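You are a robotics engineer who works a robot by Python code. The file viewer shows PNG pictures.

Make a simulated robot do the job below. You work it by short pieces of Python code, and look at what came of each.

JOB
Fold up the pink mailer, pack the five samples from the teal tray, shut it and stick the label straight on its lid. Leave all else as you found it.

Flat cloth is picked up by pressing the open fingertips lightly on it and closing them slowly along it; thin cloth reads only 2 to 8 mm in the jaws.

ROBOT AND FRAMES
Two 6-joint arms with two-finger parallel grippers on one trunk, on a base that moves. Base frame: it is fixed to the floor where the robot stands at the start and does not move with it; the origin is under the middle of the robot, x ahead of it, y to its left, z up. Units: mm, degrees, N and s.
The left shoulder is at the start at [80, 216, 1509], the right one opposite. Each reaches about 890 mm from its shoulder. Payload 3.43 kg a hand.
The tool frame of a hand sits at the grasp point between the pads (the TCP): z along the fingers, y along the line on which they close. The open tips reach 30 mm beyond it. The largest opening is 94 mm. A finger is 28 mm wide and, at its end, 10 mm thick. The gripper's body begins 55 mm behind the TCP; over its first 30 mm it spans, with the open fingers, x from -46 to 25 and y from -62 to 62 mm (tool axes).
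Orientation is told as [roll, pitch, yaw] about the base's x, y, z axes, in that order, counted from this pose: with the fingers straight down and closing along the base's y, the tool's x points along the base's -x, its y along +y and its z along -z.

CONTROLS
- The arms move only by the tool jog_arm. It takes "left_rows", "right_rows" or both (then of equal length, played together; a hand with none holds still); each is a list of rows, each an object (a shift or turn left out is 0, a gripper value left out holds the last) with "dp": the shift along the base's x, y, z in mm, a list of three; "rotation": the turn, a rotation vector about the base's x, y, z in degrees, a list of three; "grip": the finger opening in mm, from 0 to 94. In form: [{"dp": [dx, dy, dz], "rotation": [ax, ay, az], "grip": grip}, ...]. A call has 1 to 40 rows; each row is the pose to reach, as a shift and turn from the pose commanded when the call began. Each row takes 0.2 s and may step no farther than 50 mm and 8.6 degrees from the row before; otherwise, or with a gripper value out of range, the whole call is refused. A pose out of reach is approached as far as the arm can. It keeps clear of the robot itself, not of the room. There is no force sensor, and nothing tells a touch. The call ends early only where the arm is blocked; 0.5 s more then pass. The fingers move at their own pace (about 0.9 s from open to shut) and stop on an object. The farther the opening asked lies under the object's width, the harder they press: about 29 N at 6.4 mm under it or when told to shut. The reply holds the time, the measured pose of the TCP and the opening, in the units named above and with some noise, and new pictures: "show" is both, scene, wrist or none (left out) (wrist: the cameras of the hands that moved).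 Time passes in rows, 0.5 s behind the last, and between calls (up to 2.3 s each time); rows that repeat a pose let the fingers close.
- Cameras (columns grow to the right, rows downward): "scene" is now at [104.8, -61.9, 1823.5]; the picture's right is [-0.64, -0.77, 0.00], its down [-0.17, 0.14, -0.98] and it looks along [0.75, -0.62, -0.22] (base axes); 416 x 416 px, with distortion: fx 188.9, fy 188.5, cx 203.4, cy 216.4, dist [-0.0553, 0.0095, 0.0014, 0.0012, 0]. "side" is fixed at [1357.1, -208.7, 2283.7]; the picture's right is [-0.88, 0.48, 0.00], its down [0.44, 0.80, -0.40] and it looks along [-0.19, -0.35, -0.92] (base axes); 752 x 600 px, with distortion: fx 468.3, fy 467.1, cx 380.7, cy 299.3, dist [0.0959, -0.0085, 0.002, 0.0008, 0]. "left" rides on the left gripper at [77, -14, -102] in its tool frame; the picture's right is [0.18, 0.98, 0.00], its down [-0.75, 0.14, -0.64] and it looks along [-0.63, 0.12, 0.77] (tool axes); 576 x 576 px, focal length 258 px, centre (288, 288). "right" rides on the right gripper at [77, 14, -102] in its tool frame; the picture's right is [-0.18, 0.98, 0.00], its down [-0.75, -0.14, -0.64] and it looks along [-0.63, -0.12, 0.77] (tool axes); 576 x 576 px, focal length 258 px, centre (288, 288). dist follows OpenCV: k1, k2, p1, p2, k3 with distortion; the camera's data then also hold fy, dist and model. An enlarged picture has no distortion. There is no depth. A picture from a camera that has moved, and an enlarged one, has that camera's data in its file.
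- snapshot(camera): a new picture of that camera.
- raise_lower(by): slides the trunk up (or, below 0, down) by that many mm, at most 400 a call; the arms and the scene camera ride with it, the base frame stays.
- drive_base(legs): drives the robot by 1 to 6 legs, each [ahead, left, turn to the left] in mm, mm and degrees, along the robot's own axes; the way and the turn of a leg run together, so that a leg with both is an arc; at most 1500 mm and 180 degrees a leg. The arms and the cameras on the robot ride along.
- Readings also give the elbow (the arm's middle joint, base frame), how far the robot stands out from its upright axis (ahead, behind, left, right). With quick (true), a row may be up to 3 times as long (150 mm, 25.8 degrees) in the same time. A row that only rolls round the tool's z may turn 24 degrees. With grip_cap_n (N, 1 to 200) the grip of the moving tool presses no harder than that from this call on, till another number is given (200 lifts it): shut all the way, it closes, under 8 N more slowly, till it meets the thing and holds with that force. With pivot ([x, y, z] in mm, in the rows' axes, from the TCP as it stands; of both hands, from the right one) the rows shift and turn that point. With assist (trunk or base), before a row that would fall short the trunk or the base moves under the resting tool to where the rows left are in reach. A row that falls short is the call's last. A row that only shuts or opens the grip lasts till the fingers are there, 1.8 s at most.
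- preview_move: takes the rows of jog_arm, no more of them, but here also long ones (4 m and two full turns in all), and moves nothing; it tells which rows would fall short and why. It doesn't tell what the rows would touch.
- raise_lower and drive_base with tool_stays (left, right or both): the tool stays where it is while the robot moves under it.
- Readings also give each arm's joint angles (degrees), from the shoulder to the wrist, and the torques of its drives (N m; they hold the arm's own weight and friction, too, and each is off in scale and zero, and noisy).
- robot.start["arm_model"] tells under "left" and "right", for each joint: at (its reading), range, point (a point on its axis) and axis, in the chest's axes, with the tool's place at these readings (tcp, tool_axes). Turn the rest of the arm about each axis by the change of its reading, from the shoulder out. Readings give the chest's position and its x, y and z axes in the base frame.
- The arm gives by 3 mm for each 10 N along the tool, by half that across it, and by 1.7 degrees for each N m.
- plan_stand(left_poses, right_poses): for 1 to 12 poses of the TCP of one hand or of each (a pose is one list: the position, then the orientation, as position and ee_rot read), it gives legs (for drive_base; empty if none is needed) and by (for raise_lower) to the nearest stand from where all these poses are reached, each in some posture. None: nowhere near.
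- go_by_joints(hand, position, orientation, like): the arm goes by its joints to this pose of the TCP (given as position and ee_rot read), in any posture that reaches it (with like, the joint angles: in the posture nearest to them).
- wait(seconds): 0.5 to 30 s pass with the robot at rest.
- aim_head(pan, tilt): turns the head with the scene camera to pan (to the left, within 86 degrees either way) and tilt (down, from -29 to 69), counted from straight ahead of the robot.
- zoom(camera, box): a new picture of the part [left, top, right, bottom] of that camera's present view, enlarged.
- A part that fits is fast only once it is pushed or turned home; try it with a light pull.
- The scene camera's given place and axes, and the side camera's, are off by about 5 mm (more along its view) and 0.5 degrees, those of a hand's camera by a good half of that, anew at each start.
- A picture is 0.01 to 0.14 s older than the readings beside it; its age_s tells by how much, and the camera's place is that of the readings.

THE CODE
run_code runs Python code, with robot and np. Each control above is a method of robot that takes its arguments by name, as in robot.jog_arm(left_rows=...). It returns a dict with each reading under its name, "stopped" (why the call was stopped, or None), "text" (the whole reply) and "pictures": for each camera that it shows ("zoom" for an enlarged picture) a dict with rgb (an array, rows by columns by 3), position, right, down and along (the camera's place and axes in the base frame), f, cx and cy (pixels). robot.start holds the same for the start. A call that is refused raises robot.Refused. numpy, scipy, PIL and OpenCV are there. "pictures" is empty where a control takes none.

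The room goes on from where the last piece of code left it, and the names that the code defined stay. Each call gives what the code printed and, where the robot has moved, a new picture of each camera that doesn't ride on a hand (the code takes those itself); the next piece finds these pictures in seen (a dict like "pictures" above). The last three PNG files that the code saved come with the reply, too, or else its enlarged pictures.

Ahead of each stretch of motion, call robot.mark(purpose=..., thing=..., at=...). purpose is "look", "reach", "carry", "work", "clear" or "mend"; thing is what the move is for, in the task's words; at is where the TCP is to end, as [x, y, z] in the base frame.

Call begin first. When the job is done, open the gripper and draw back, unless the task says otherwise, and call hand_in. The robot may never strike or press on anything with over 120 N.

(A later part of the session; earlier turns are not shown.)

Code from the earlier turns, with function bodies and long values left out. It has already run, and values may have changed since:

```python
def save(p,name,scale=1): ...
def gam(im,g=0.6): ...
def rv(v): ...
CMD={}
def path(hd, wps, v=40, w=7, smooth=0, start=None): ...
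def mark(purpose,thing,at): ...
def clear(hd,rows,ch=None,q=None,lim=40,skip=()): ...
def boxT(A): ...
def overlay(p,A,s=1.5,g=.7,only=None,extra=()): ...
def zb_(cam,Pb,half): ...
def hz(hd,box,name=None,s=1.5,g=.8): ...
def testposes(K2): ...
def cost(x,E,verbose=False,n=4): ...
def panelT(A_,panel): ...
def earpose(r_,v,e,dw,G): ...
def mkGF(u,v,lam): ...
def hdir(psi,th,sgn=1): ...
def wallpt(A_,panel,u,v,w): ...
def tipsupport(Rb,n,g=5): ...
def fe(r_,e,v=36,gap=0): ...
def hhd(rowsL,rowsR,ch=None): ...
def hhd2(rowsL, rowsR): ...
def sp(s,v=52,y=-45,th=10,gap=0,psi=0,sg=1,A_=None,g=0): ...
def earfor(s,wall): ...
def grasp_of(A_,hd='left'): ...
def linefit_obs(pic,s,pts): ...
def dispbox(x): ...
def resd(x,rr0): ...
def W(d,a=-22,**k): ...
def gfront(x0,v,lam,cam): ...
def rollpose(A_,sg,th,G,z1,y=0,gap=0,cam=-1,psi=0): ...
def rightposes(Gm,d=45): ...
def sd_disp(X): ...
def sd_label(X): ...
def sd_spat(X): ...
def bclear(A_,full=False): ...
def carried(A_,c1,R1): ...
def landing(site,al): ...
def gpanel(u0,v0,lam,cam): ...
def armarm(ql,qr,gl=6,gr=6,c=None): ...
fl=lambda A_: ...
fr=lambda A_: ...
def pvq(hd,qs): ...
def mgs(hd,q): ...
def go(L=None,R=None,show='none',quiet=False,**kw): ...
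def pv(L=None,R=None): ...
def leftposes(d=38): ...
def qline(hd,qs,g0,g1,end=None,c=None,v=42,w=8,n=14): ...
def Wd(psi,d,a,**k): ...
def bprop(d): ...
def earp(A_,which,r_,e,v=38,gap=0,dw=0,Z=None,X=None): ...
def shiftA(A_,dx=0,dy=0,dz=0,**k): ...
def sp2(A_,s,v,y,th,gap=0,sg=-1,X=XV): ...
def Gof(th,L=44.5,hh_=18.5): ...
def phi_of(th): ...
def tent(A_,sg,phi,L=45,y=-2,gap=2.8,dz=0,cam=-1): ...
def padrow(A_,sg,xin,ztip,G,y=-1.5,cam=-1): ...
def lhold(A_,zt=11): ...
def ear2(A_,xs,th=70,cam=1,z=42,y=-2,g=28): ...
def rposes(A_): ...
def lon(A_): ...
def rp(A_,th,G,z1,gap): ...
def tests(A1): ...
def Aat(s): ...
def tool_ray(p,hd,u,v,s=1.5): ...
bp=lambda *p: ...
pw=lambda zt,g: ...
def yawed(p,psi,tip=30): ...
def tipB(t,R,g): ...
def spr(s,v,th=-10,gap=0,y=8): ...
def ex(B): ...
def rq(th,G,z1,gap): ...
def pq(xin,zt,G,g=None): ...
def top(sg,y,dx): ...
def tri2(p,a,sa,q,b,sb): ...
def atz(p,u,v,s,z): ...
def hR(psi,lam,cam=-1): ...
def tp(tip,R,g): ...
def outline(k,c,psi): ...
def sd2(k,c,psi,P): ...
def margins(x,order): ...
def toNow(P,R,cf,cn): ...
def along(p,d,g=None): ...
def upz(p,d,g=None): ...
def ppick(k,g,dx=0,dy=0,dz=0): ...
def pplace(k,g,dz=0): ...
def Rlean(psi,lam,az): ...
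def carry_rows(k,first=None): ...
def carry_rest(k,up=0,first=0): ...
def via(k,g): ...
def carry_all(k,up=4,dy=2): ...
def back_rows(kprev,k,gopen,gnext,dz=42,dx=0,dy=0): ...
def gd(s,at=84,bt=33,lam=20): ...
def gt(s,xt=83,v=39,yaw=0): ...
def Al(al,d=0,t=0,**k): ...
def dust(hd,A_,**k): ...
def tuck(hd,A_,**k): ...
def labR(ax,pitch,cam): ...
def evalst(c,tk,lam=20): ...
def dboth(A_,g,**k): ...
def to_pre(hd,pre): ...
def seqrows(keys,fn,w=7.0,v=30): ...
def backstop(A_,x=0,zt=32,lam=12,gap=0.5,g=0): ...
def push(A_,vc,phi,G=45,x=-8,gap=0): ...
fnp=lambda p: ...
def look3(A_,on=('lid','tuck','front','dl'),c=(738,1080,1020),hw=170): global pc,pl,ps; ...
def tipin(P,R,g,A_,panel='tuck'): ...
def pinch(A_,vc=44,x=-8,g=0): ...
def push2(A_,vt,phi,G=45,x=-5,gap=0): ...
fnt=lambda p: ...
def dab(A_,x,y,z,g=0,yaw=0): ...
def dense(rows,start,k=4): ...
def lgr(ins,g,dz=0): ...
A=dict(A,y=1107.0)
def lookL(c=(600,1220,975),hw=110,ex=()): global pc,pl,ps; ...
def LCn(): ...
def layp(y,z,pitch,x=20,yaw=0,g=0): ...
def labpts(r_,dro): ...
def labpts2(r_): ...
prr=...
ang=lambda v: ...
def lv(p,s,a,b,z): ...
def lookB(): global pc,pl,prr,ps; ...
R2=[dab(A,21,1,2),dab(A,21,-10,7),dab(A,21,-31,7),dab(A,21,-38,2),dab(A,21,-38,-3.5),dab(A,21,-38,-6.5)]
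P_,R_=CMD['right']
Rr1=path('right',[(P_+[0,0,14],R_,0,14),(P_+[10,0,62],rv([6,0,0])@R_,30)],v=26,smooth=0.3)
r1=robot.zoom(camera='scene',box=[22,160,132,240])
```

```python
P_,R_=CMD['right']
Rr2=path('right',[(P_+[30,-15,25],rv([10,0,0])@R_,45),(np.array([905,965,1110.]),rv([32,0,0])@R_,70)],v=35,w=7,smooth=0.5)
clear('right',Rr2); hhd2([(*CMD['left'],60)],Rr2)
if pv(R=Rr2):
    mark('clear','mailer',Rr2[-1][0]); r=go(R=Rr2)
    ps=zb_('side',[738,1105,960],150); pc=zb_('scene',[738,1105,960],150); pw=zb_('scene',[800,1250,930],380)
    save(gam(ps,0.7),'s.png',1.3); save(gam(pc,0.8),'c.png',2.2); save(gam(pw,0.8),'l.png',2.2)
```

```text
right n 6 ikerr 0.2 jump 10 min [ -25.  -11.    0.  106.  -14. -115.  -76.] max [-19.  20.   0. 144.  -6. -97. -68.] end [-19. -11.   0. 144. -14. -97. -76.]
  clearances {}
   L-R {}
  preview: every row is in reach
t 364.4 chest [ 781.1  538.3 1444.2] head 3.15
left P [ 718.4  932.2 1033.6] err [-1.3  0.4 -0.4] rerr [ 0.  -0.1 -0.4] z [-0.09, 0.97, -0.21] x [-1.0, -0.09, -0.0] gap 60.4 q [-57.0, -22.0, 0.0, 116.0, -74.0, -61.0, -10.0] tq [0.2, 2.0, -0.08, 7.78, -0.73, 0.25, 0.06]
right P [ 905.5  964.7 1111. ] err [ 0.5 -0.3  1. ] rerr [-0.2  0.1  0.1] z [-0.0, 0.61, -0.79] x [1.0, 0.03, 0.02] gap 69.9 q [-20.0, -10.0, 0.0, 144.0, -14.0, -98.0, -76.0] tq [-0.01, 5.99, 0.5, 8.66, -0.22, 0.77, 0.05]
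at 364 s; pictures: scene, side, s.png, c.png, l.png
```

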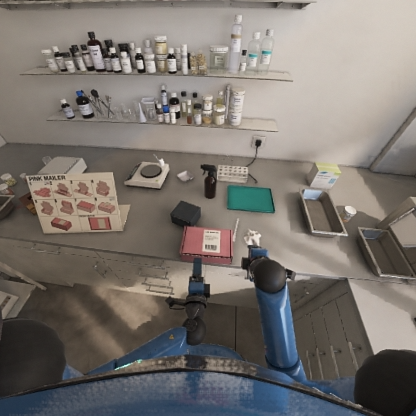

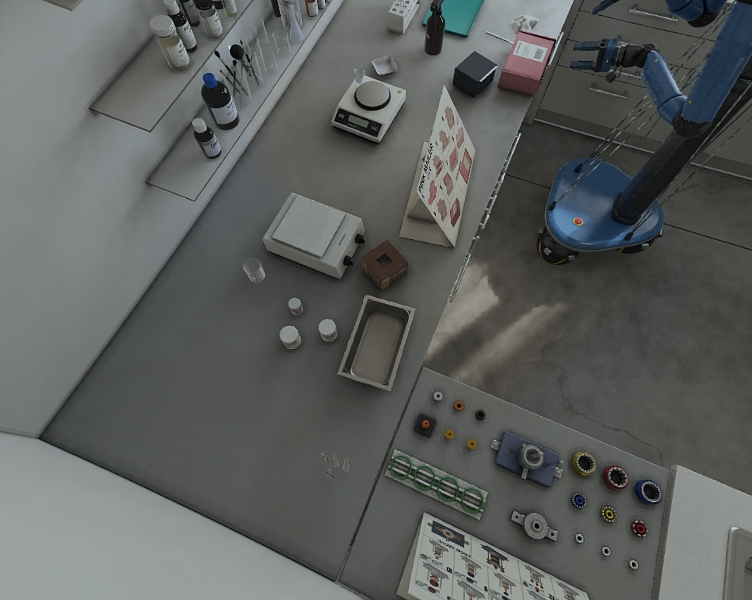

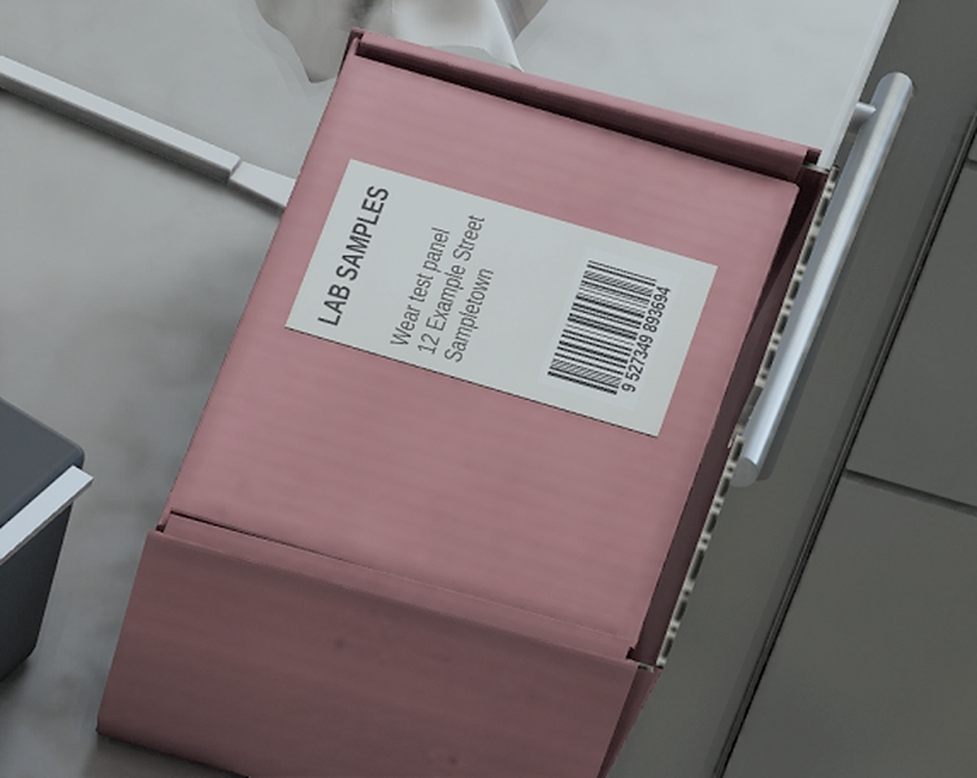

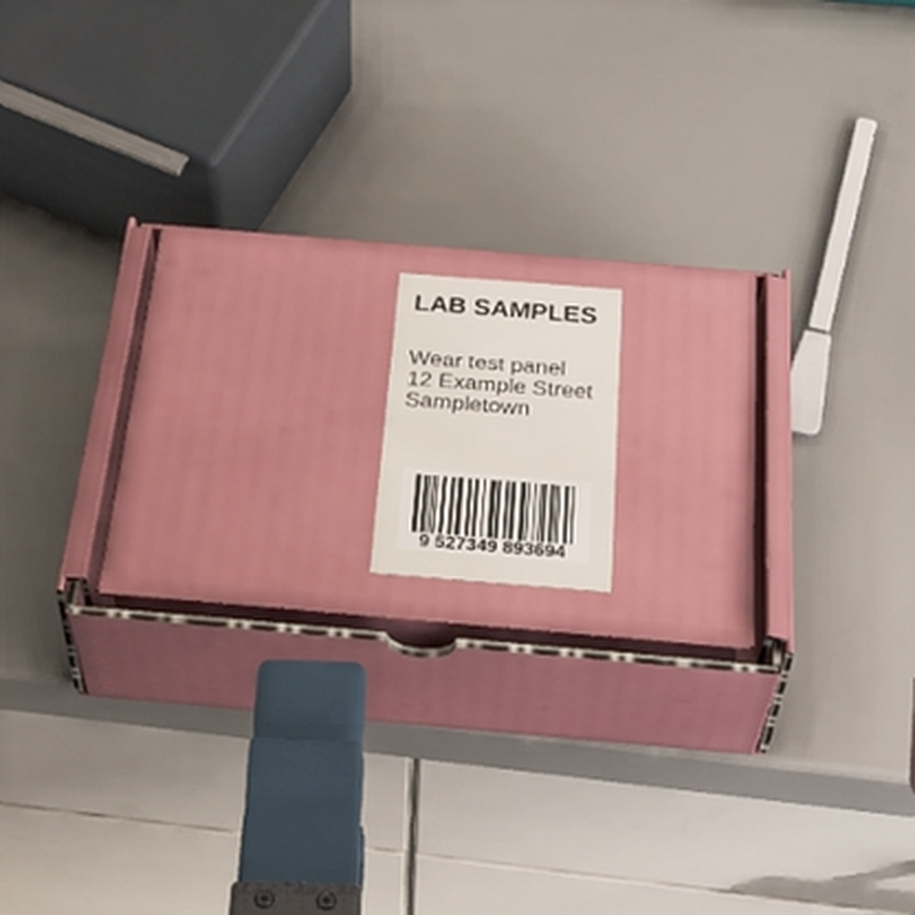

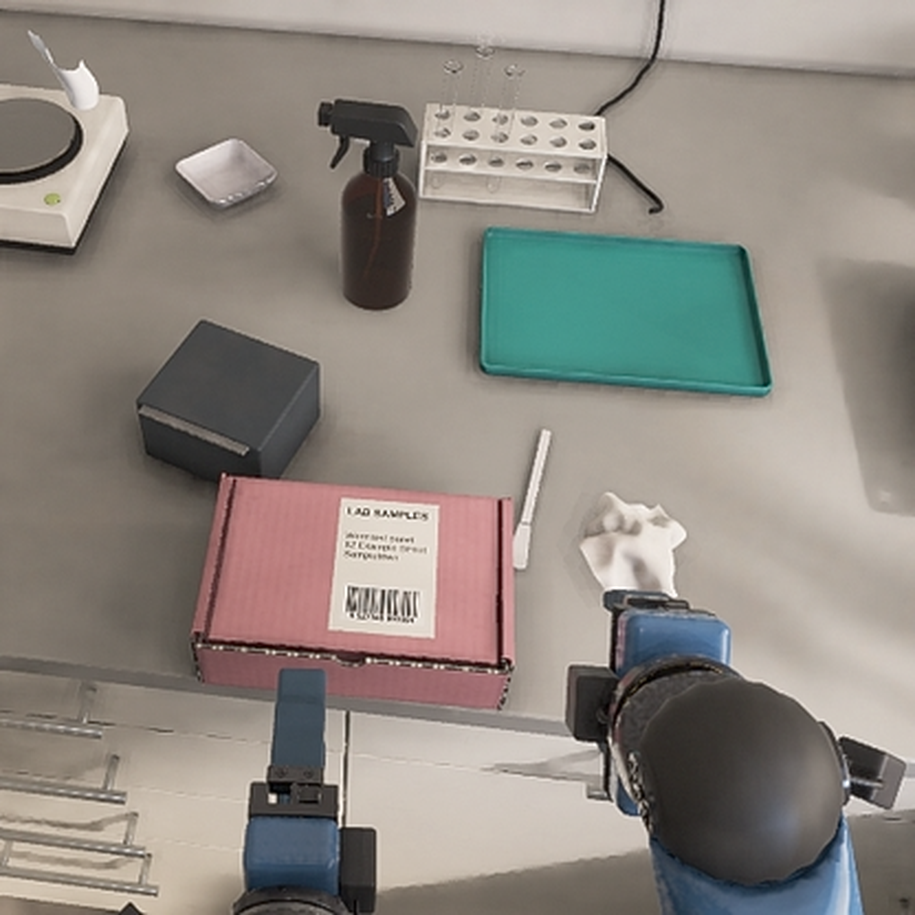

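```python
zf,zb=969.3,972.8
lab=[atz(pc,*uv,2.2,z) for uv,z in (((370,572),969.9),((611,592),969.9),((622,289),972.9),((400,273),972.9))]
lid=[atz(pc,*uv,2.2,z) for uv,z in (((99,591),zf),((756,649),zf),((757,273),zb),((160,228),zb))]
def yawq(c): return np.mean([ang(c[1]-c[0]),ang(c[2]-c[3]),ang(c[3]-c[0])-90,ang(c[2]-c[1])-90])
print('label yaw %.2f lid yaw %.2f'%(yawq(lab),yawq(lid)),'offset',(boxT(A)[:3,:3].T@(np.mean(lab,0)-np.mean(lid,0))).round(1))
```

```text
label yaw 2.18 lid yaw 2.03 offset [19.3  1.6  0.4]
at 364 s; pictures: none, as the robot has not moved
```

Request:
hand_in()

```text
Handed in.
```

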